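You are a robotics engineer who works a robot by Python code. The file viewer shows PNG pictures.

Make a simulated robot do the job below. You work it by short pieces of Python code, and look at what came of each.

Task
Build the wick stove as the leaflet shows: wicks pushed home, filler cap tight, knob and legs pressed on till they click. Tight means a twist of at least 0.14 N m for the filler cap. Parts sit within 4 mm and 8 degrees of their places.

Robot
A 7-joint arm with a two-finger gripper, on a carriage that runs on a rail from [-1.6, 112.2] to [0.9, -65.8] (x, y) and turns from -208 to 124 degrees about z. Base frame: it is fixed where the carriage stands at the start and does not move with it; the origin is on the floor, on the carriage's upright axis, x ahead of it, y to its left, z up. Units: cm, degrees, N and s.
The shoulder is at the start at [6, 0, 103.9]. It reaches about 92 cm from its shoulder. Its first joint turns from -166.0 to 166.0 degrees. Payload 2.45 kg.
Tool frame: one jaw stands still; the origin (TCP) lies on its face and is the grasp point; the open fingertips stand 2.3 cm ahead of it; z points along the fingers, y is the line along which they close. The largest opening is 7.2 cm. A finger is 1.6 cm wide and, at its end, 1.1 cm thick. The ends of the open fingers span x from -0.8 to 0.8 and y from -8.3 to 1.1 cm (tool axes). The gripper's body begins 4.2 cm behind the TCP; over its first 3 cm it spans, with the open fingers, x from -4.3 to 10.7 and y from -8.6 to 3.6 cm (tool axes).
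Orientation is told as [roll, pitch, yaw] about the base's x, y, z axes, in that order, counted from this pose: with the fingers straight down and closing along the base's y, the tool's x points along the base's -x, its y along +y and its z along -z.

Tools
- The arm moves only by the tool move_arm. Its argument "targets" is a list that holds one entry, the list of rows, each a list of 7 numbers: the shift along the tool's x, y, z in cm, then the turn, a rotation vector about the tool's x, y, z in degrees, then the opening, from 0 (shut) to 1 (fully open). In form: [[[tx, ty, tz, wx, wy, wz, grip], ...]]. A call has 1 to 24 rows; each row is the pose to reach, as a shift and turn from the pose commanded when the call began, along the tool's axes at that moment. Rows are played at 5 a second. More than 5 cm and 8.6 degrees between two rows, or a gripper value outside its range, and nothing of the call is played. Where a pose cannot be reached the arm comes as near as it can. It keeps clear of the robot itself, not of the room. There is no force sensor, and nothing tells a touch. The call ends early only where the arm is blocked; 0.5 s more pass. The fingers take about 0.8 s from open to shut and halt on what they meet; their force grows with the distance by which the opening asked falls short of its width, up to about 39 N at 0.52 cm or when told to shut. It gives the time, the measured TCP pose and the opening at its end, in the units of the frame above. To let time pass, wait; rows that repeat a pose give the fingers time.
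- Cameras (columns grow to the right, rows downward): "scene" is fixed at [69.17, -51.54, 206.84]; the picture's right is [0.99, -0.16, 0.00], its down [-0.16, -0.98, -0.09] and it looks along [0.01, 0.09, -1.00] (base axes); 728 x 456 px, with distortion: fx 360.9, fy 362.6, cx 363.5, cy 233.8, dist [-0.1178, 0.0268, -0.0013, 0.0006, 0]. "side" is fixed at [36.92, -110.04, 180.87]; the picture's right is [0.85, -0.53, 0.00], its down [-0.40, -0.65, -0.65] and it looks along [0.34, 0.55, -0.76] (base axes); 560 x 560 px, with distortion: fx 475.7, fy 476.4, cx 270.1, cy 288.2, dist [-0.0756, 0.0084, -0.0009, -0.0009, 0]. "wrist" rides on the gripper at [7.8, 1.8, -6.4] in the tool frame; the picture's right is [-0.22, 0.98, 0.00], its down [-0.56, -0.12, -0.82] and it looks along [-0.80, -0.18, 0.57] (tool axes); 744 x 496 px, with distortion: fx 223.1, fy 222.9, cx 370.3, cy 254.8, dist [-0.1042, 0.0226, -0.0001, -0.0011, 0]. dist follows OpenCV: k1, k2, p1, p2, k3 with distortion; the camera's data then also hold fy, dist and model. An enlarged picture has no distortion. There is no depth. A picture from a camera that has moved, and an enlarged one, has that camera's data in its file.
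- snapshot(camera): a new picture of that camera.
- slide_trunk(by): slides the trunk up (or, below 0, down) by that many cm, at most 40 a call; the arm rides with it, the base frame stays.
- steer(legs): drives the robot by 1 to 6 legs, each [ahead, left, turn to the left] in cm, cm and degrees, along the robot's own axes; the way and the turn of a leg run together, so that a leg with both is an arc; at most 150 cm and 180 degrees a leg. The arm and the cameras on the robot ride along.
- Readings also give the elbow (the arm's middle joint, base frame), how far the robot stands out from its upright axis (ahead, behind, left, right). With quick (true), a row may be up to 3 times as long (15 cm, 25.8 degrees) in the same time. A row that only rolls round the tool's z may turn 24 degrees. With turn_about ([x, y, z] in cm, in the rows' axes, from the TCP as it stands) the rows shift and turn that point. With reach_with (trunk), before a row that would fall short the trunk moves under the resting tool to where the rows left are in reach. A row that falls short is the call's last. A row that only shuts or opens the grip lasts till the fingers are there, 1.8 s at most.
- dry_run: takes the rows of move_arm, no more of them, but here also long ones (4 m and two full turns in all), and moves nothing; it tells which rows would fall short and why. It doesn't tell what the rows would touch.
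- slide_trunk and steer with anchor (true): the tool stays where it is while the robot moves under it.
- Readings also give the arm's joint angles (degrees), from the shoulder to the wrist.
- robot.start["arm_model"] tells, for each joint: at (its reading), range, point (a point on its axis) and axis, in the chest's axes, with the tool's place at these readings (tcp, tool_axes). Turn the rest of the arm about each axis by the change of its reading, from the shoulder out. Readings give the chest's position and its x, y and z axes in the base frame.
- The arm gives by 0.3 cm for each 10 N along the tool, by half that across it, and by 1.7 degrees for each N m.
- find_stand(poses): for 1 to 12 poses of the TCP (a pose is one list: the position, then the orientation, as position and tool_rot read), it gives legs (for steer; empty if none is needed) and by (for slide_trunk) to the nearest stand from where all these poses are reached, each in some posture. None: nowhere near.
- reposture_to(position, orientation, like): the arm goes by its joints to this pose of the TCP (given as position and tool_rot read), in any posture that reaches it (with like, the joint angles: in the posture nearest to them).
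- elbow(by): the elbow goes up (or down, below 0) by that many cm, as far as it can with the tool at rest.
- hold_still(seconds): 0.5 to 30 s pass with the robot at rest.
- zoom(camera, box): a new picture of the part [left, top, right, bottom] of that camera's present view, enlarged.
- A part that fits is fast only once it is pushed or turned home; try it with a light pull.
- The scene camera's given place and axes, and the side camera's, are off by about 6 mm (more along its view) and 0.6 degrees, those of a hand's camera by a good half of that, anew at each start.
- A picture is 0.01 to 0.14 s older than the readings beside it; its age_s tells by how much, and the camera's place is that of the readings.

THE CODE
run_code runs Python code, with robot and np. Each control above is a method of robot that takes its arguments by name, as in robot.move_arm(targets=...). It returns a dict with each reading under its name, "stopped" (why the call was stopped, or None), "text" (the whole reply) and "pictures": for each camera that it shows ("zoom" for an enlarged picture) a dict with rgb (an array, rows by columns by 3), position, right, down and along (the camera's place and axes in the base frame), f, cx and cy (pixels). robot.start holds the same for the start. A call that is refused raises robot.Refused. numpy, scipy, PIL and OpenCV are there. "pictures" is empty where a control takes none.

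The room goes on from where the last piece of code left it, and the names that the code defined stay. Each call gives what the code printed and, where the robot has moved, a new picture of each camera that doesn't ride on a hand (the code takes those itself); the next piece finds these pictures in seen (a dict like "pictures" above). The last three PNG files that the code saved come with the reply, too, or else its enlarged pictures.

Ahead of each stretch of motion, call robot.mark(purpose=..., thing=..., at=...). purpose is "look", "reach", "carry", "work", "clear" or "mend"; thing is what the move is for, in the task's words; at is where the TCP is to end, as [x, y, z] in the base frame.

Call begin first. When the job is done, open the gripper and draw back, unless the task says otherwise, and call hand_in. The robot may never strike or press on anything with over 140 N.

Request:
begin()

```text
The code runs in /workdir/runs/start0.
time_s: 0.0
position: [15.93, -39.81, 110.62]
tool_rot: [0.1, 0.1, 0.0]
gripper_width: 7.18
joint angles: [47.8, 13.1, -33.1, 111.3, -10.3, 68.0, -103.3]
elbow: [12.95, -10.58, 142.83]
trunk travel left (down, up): [-52.2, 6.8]
robot x, y, heading: [-0.05, -0.16, -0.1]
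stands out: [21.9, 22.8, 133.4, 86.9]
chest position: [0.07, 0.02, 104.03]
chest axes: [[1.0, 0.0, 0.0], [0.0, 1.0, 0.0], [0.0, 0.0, 1.0]]
at 0 s; pictures: scene, side
```

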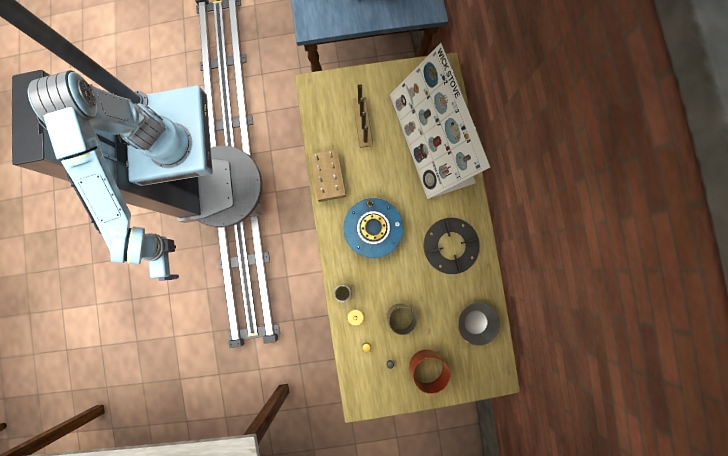

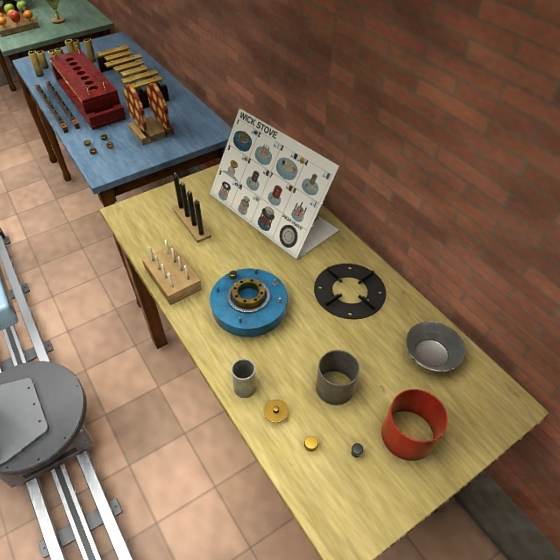

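```python
from PIL import Image
import cv2
print(robot.start.keys())
print(robot.start['arm_model'])
def sv(p,name,scale=1):
    im=Image.fromarray(p['rgb'] if isinstance(p,dict) else p)
    if scale!=1: im=im.resize((int(im.width*scale),int(im.height*scale)),Image.LANCZOS)
    im.save(name)
r=robot.zoom(camera='side',box=[200,100,350,260]); z1=r['pictures']['zoom']; print(z1['rgb'].shape,{k:v for k,v in z1.items() if k!='rgb'}); sv(z1,'z1.png')
r=robot.zoom(camera='scene',box=[380,40,500,200]); z2=r['pictures']['zoom']; print(z2['rgb'].shape); sv(z2,'z2.png')
```

```text
dict_keys(['stopped', 'text', 'time_s', 'position', 'tool_rot', 'gripper_width', 'joint angles', 'elbow', 'trunk travel left (down, up)', 'robot x, y, heading', 'stands out', 'chest position', 'chest axes', 'pictures', 'arm_model'])
{'at': [47.8, 13.08, -33.07, 111.27, -10.28, 68.03, -103.31], 'range': [[-164.0, 164.0], [-84.0, 118.0], [-147.0, 147.0], [2.0, 147.0], [-164.0, 164.0], [-164.0, 164.0], [-172.0, 172.0]], 'point': [[6.0, 0.0, -16.84], [6.0, 0.0, 0.0], [7.85, -2.04, 11.86], [12.72, -10.52, 38.81], [14.28, -21.22, 36.52], [16.03, -39.83, 24.84], [16.03, -39.84, 17.84]], 'axis': [[0.0, 0.0, -1.0], [0.7408, 0.6717, 0.0], [0.152, -0.1677, 0.9741], [0.9778, 0.1691, -0.1235], [0.0791, -0.8442, -0.5301], [0.8427, -0.1995, -0.5], [0.0, -0.0006, -1.0]], 'slides': [False, False, False, False, False, False, False], 'tcp': [16.03, -39.84, 6.68], 'tool_axes': [[-1.0, -0.0001, 0.0], [-0.0001, 1.0, -0.0006], [0.0, -0.0006, -1.0]]}
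(560, 560, 3) {'position': array([  36.92, -110.04,  180.87]), 'right': array([ 0.8506, -0.5258,  0.    ]), 'down': array([-0.4017, -0.6498, -0.6452]), 'along': array([ 0.3393,  0.5488, -0.764 ]), 'f': 1641.8, 'cx': 262.4, 'cy': 657.1, 'age_s': 0.084}
(453, 728, 3)
at 0 s; pictures: z1.png, z2.png
```

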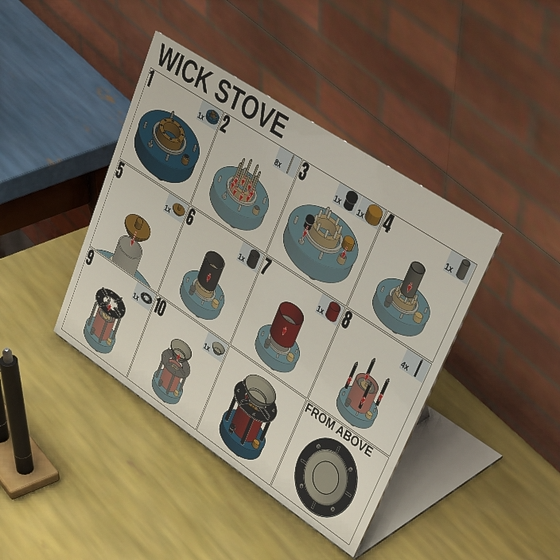

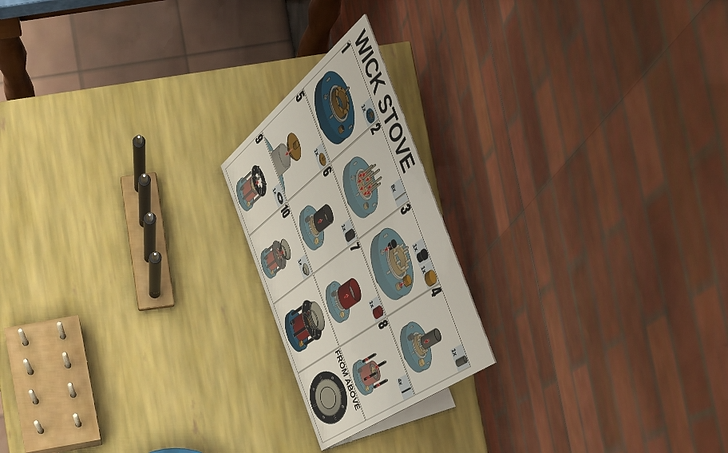

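```python
def zoom(cam,box):
    return robot.zoom(camera=cam,box=[float(b) for b in box])['pictures']['zoom']
def proj(p,X):
    X=np.atleast_2d(np.array(X,float)); d=X-p['position']
    x=d@p['right']/(d@p['along']); y=d@p['down']/(d@p['along'])
    if 'dist' in p and p['dist'] is not None:
        k1,k2,p1,p2,k3=p['dist']; r2=x*x+y*y; rad=1+k1*r2+k2*r2**2+k3*r2**3
        xd=x*rad+2*p1*x*y+p2*(r2+2*x*x); yd=y*rad+p1*(r2+2*y*y)+2*p2*x*y; x,y=xd,yd
    return np.stack([p['f']*x+p['cx'],p.get('fy',p['f'])*y+p['cy']],1)
def ray(p,uv):
    uv=np.atleast_2d(np.array(uv,float))
    K=np.array([[p['f'],0,p['cx']],[0,p.get('fy',p['f']),p['cy']],[0,0,1]])
    D=np.array(p['dist'],float) if 'dist' in p and p['dist'] is not None else np.zeros(5)
    n=cv2.undistortPointsIter(uv.reshape(-1,1,2),K,D,None,None,(cv2.TERM_CRITERIA_COUNT|cv2.TERM_CRITERIA_EPS,100,1e-9)).reshape(-1,2)
    d=n[:,:1]*p['right']+n[:,1:]*p['down']+p['along']
    return d/np.linalg.norm(d,axis=1,keepdims=True)
def onz(p,uv,z):
    d=ray(p,uv); t=(z-p['position'][2])/d[:,2]
    return p['position']+d*t[:,None]
def tri(obs):
    A=np.zeros((3,3)); b=np.zeros(3); L=[]
    for p,uv in obs:
        d=ray(p,uv)[0]; M=np.eye(3)-np.outer(d,d); A+=M; b+=M@p['position']; L.append((M,p['position']))
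    X=np.linalg.solve(A,b)
    return X,[round(float(np.linalg.norm(M@(X-o))),2) for M,o in L]
print({k:v for k,v in robot.start['pictures']['scene'].items() if k!='rgb'})
# high-res mosaics of leaflet
A=zoom('side',[205,105,295,195]); B=zoom('side',[255,135,345,225]); C=zoom('side',[210,165,305,260])
sv(A,'a.png',2); sv(B,'b.png',2); sv(C,'c.png',2)
```

```text
{'position': array([ 69.17, -51.54, 206.84]), 'right': array([ 0.9877, -0.1561,  0.    ]), 'down': array([-0.1556, -0.984 , -0.0866]), 'along': array([ 0.0135,  0.0856, -0.9962]), 'f': 360.9, 'cx': 363.5, 'cy': 233.8, 'fy': 362.6, 'dist': array([-0.1178,  0.0268, -0.0013,  0.0006,  0.    ]), 'model': 'radial', 'age_s': 0.094}
at 0 s; pictures: a.png, b.png, c.png
```

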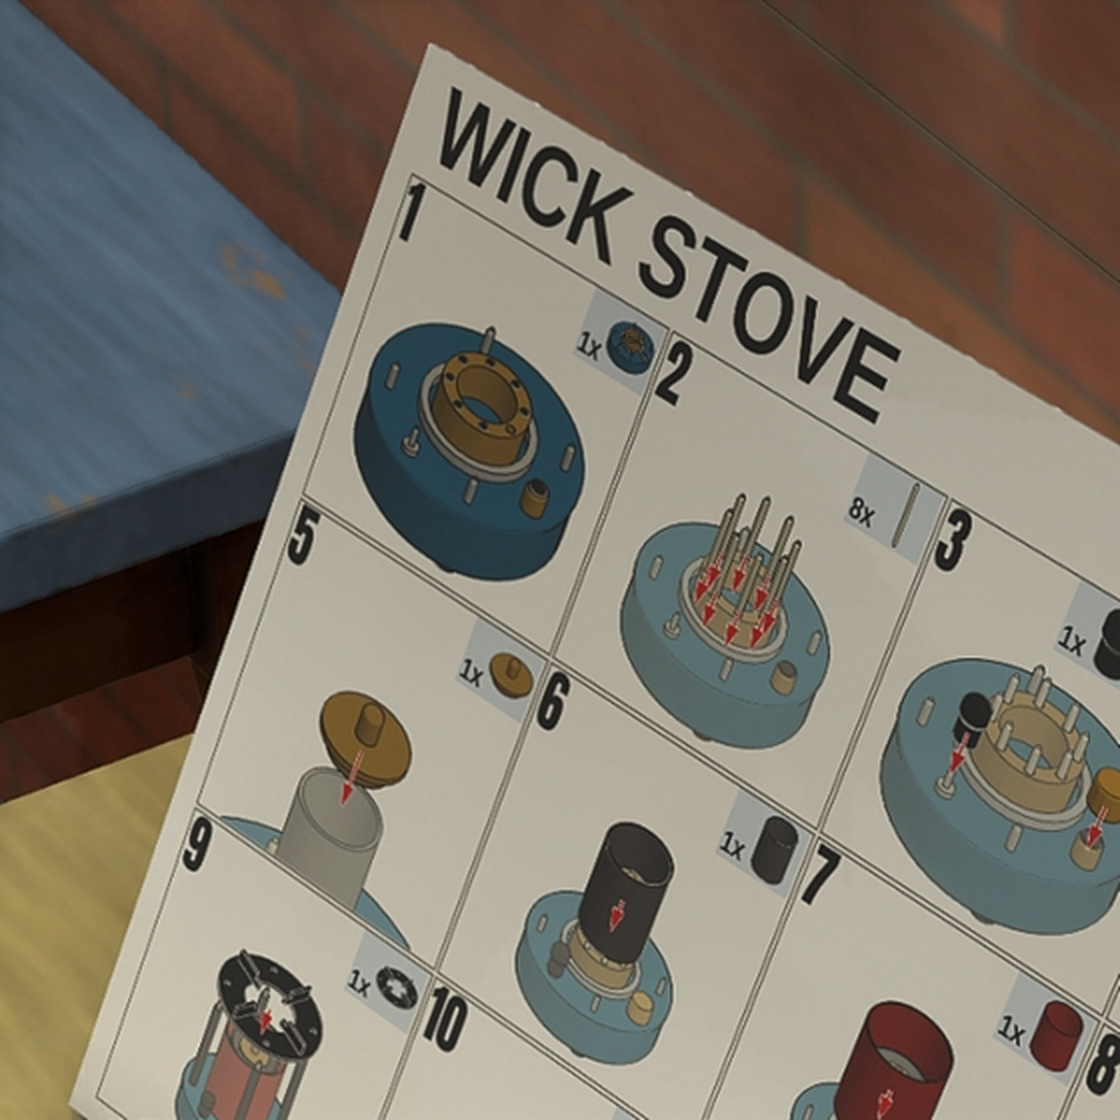

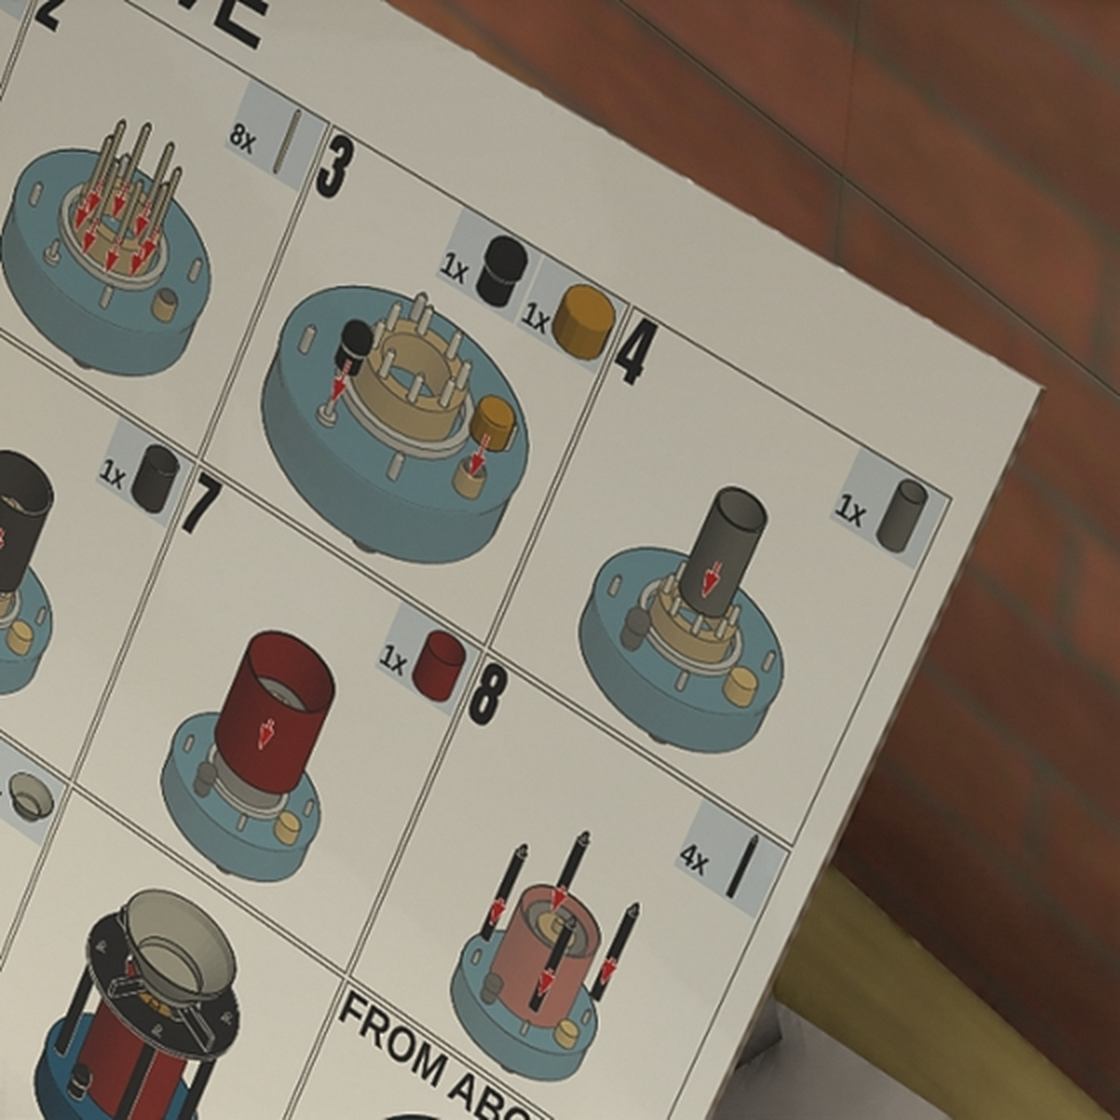

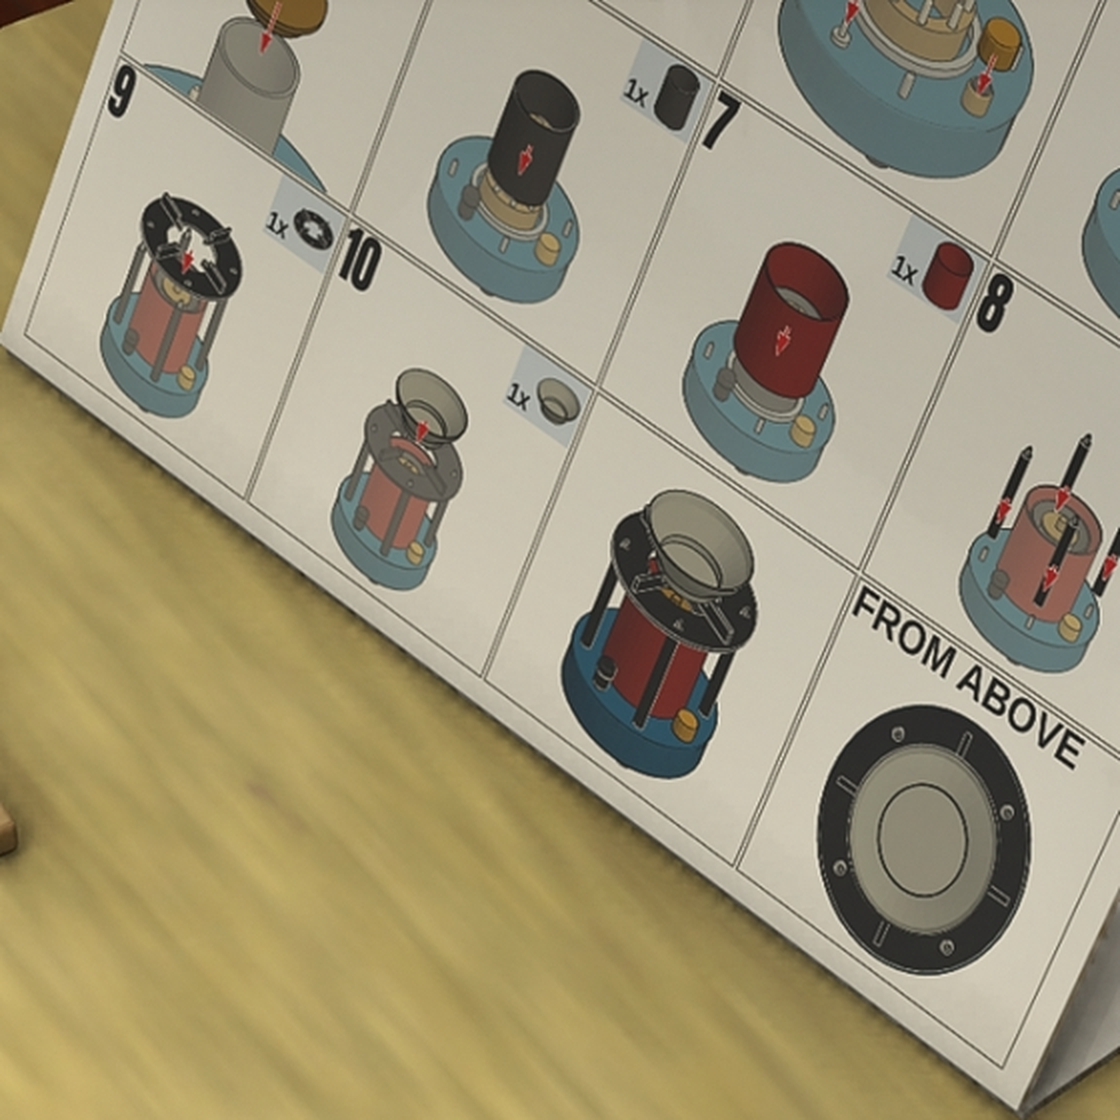

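```python
Z={}
Z['side_tank']=zoom('side',[202,255,295,348]); Z['scene_tank']=zoom('scene',[314,190,435,266]); Z['side_wick']=zoom('side',[125,222,218,315])
sv(Z['side_tank'],'a.png',2); sv(Z['scene_tank'],'b.png',2); sv(Z['side_wick'],'c.png',2)
```

```text
at 0 s; pictures: a.png, b.png, c.png
```

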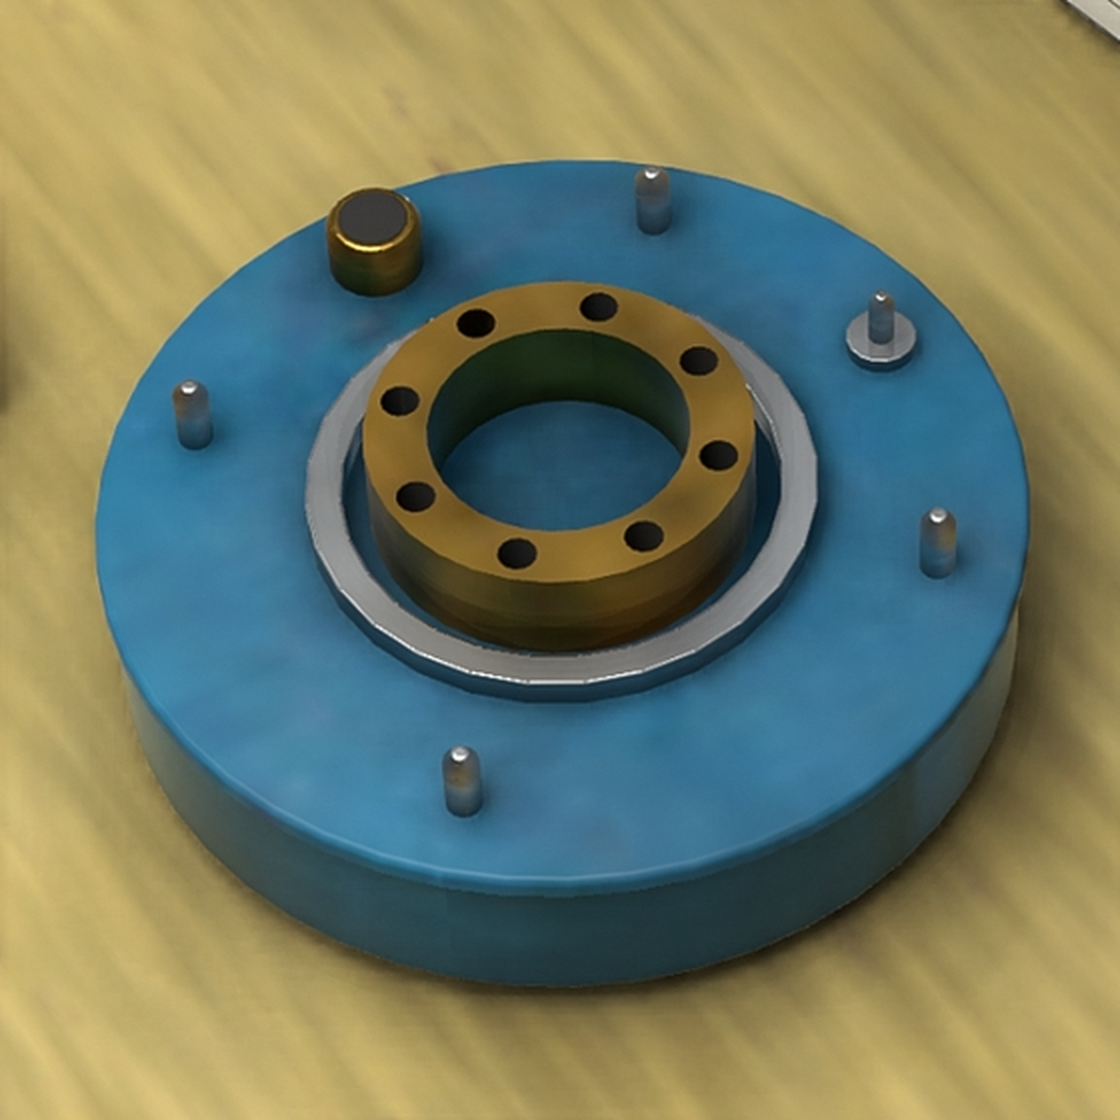

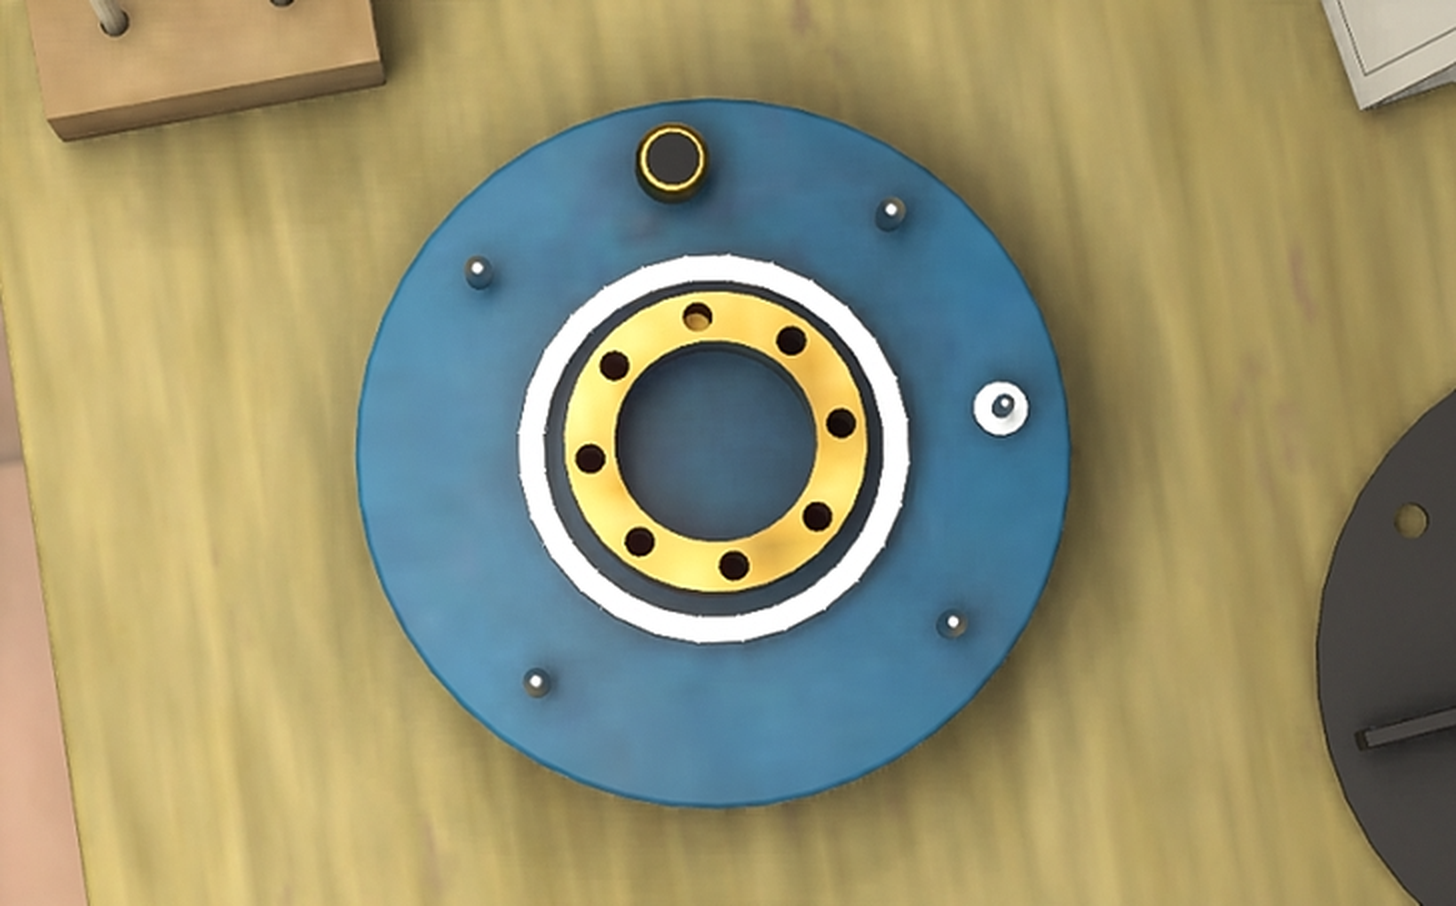

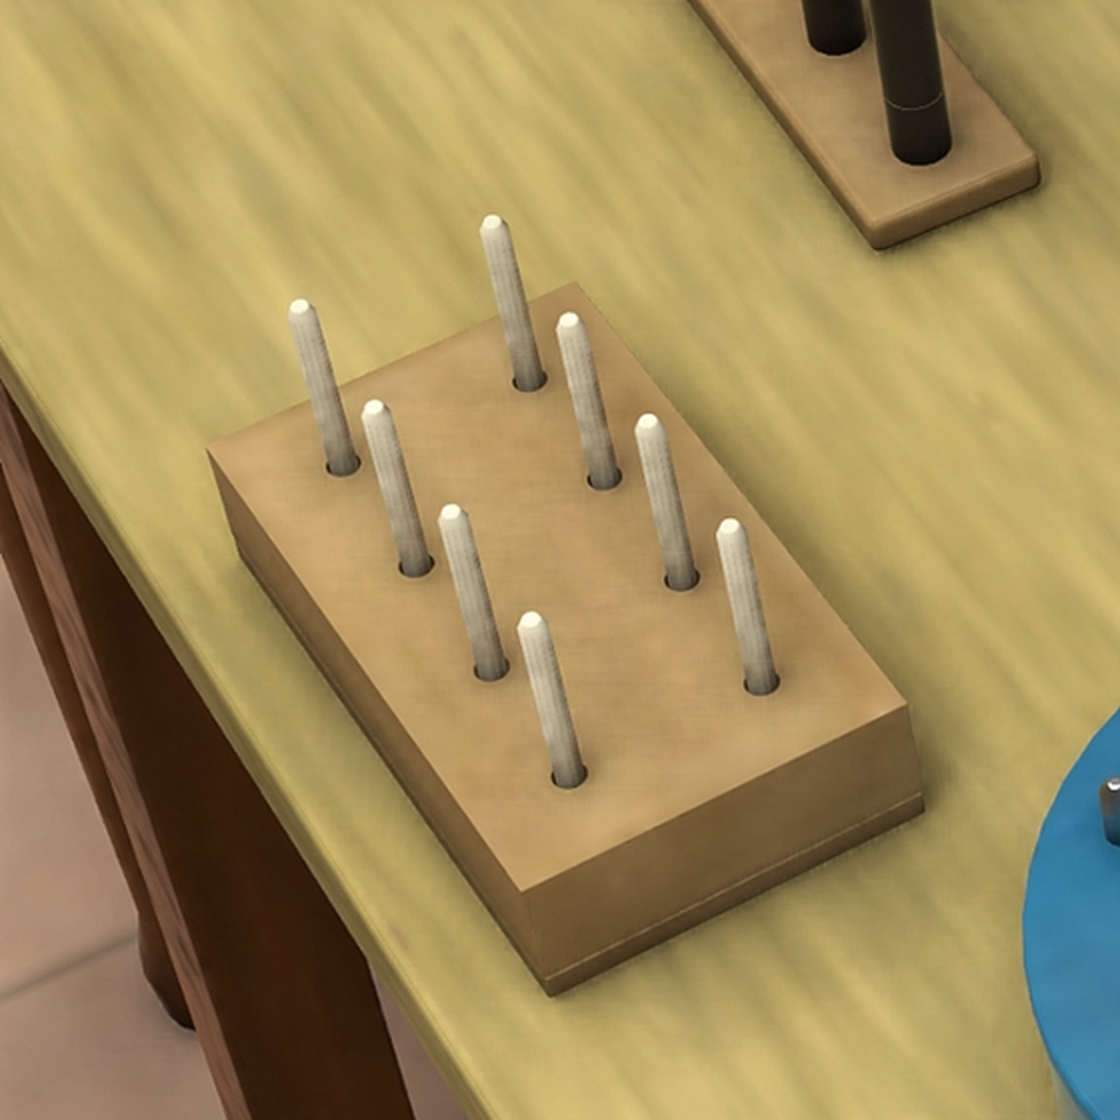

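```python
Z['scene_wick']=zoom('scene',[285,135,406,211]); Z['scene_leg']=zoom('scene',[305,78,426,154]); Z['side_leg']=zoom('side',[145,160,238,253])
sv(Z['scene_wick'],'a.png',2); sv(Z['scene_leg'],'b.png',2); sv(Z['side_leg'],'c.png',2)
```

```text
at 0 s; pictures: a.png, b.png, c.png
```

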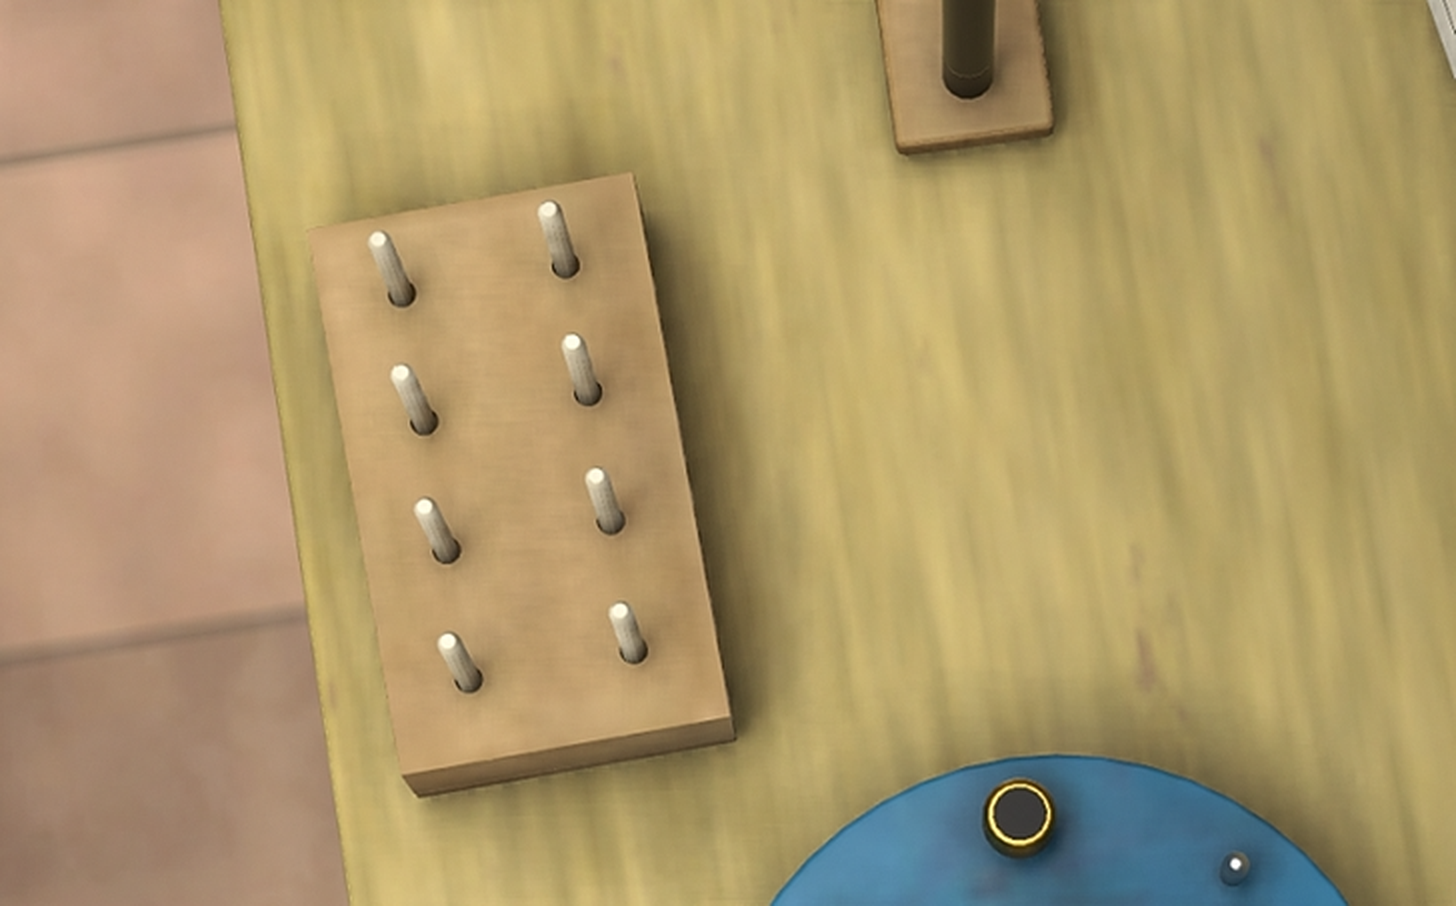

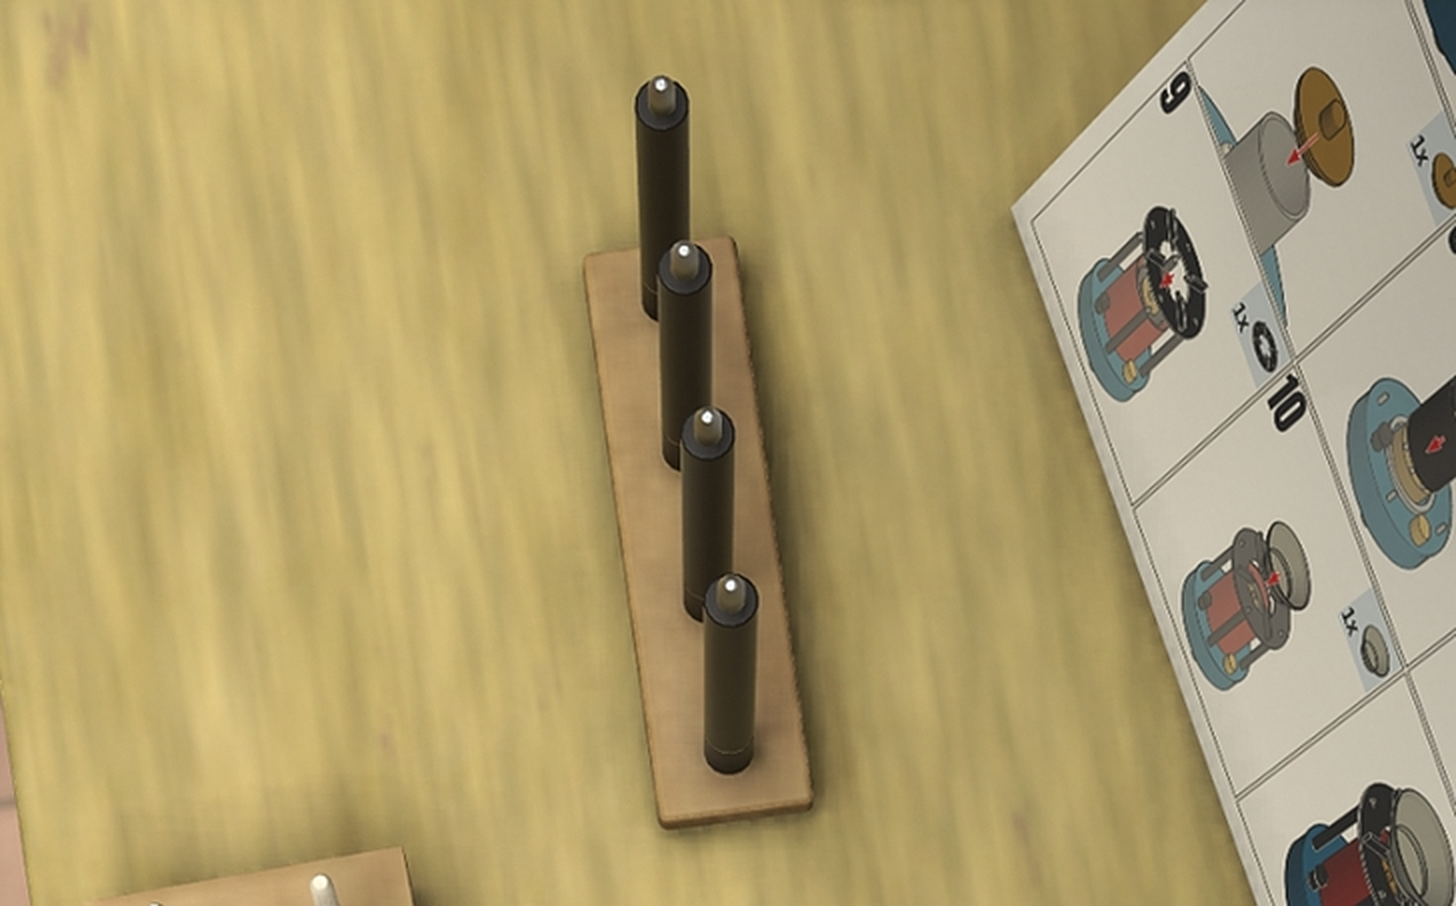

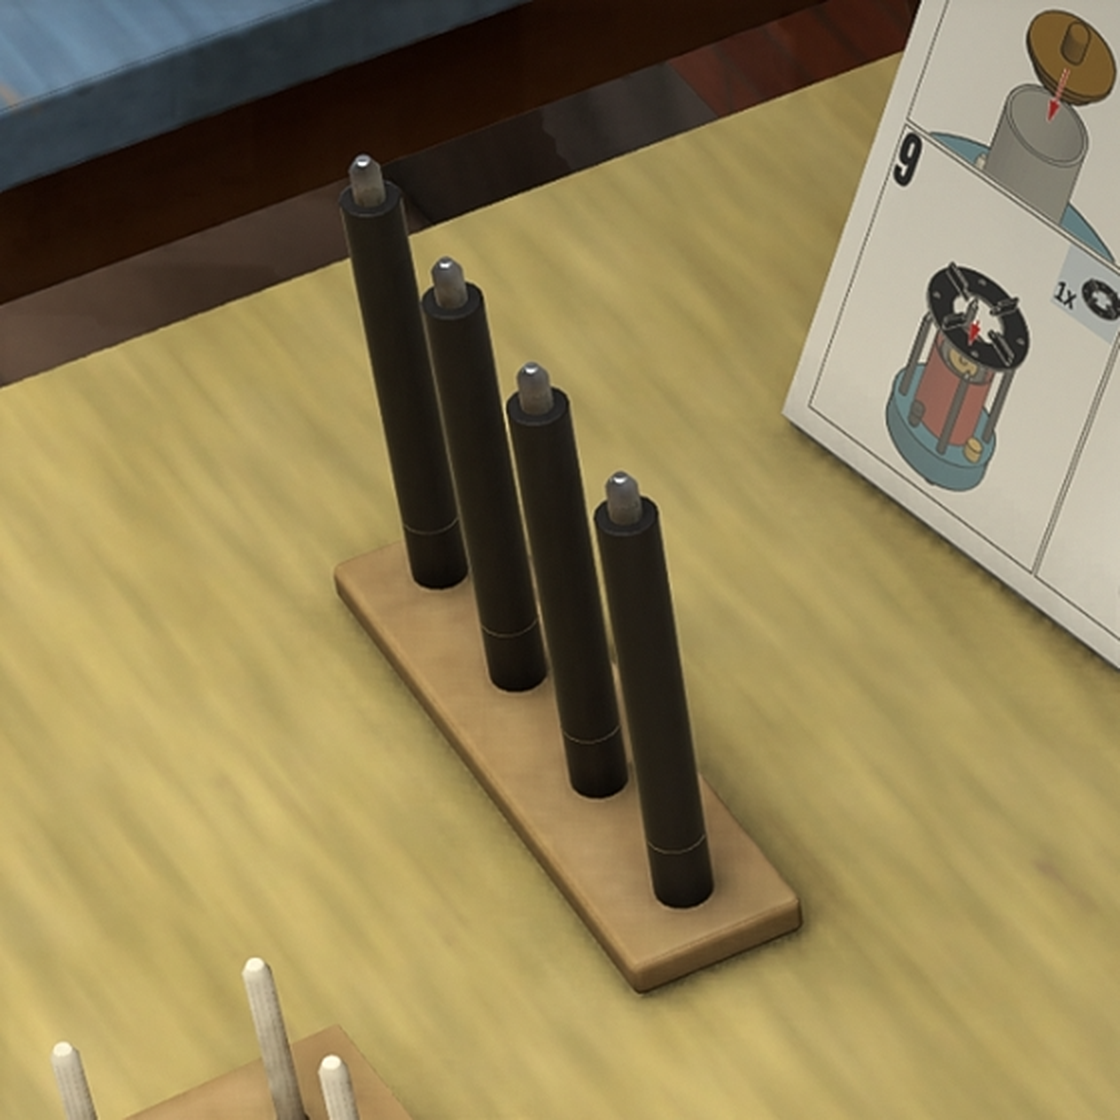

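```python
Z['side_small']=zoom('side',[220,345,313,438]); Z['side_small2']=zoom('side',[285,385,378,478]); Z['scene_small']=zoom('scene',[315,275,436,351]);
sv(Z['side_small'],'a.png',2); sv(Z['side_small2'],'b.png',2); sv(Z['scene_small'],'c.png',2)
```

```text
at 0 s; pictures: a.png, b.png, c.png
```

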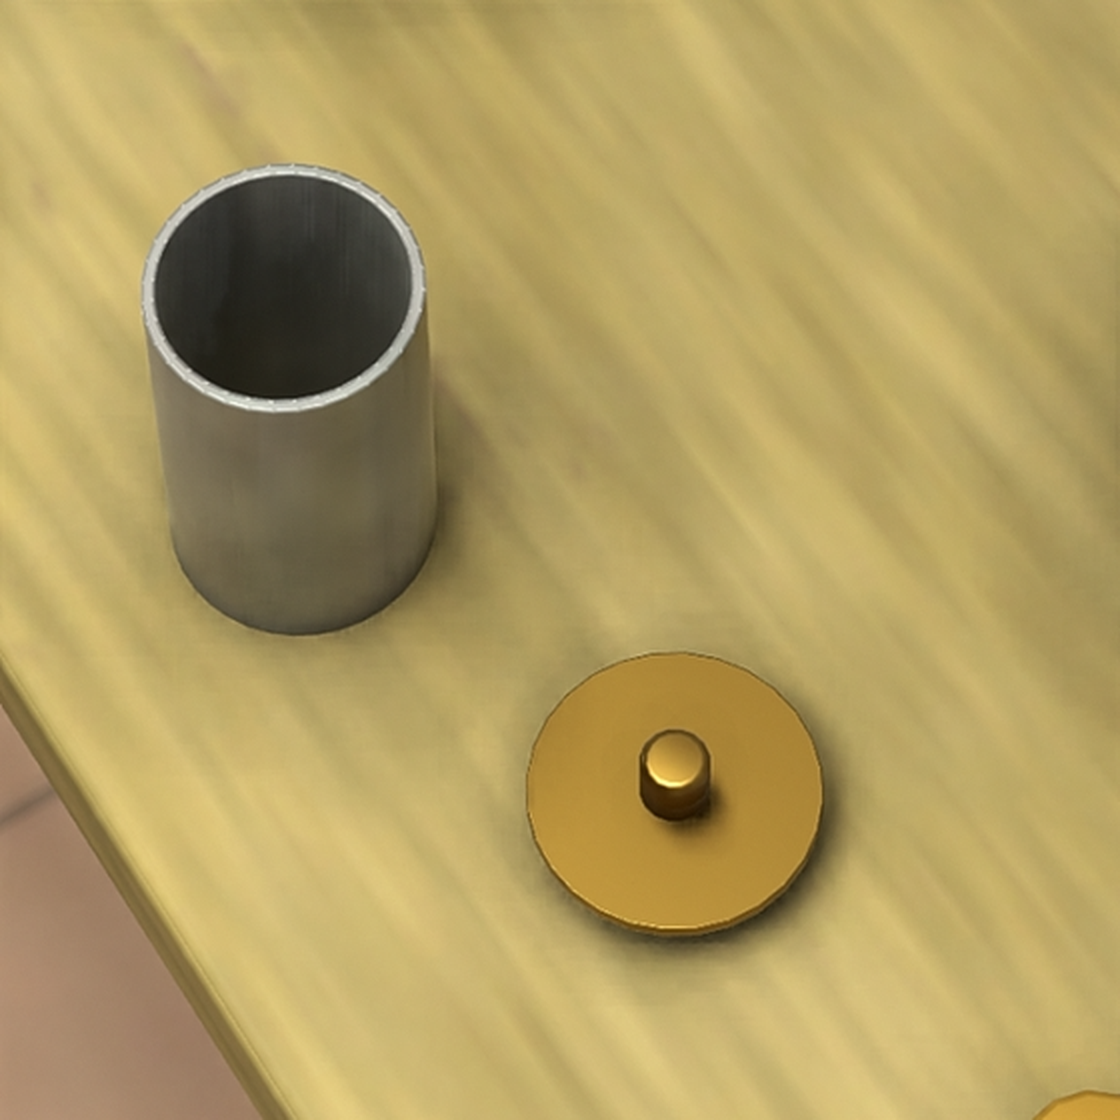

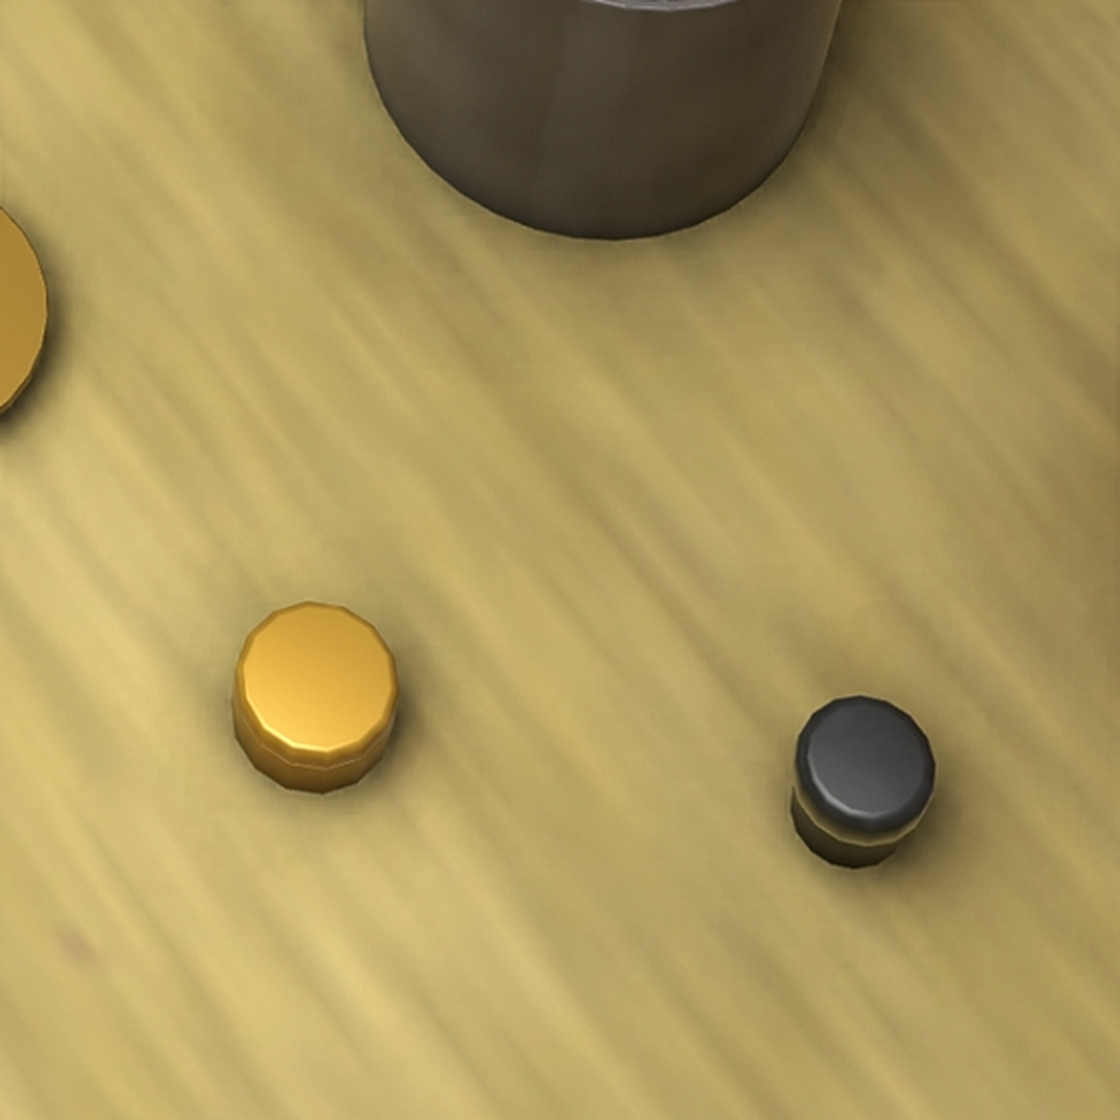

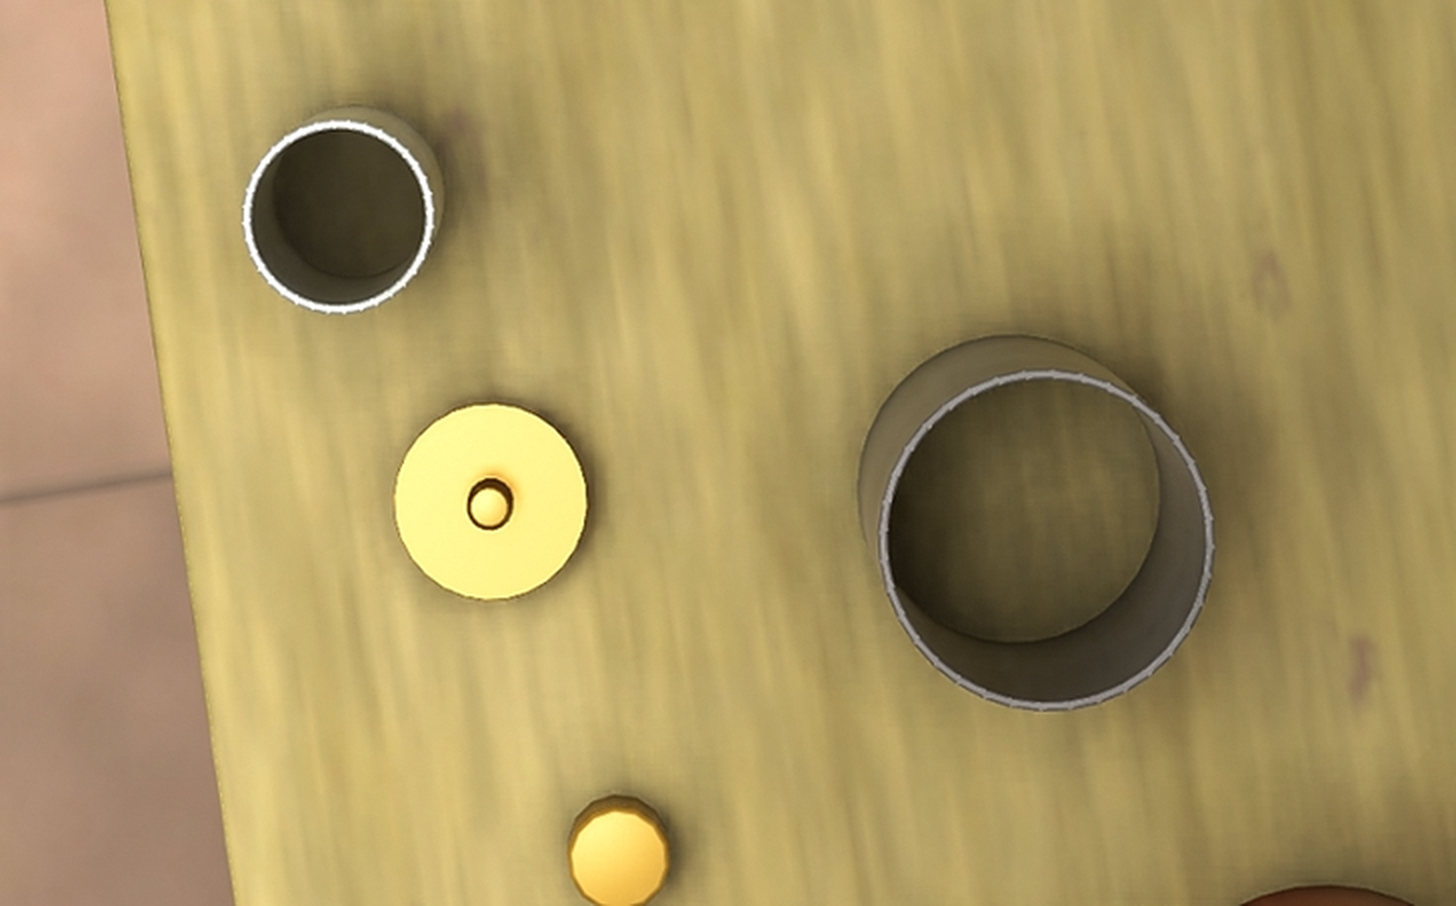

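```python
Z['scene_small2']=zoom('scene',[345,325,466,401]); Z['side_tubes']=zoom('side',[305,315,475,470]); Z['side_grate']=zoom('side',[304,245,397,338]);
sv(Z['scene_small2'],'a.png',2); sv(Z['side_tubes'],'b.png',2); sv(Z['side_grate'],'c.png',2)
```

```text
at 0 s; pictures: a.png, b.png, c.png
```

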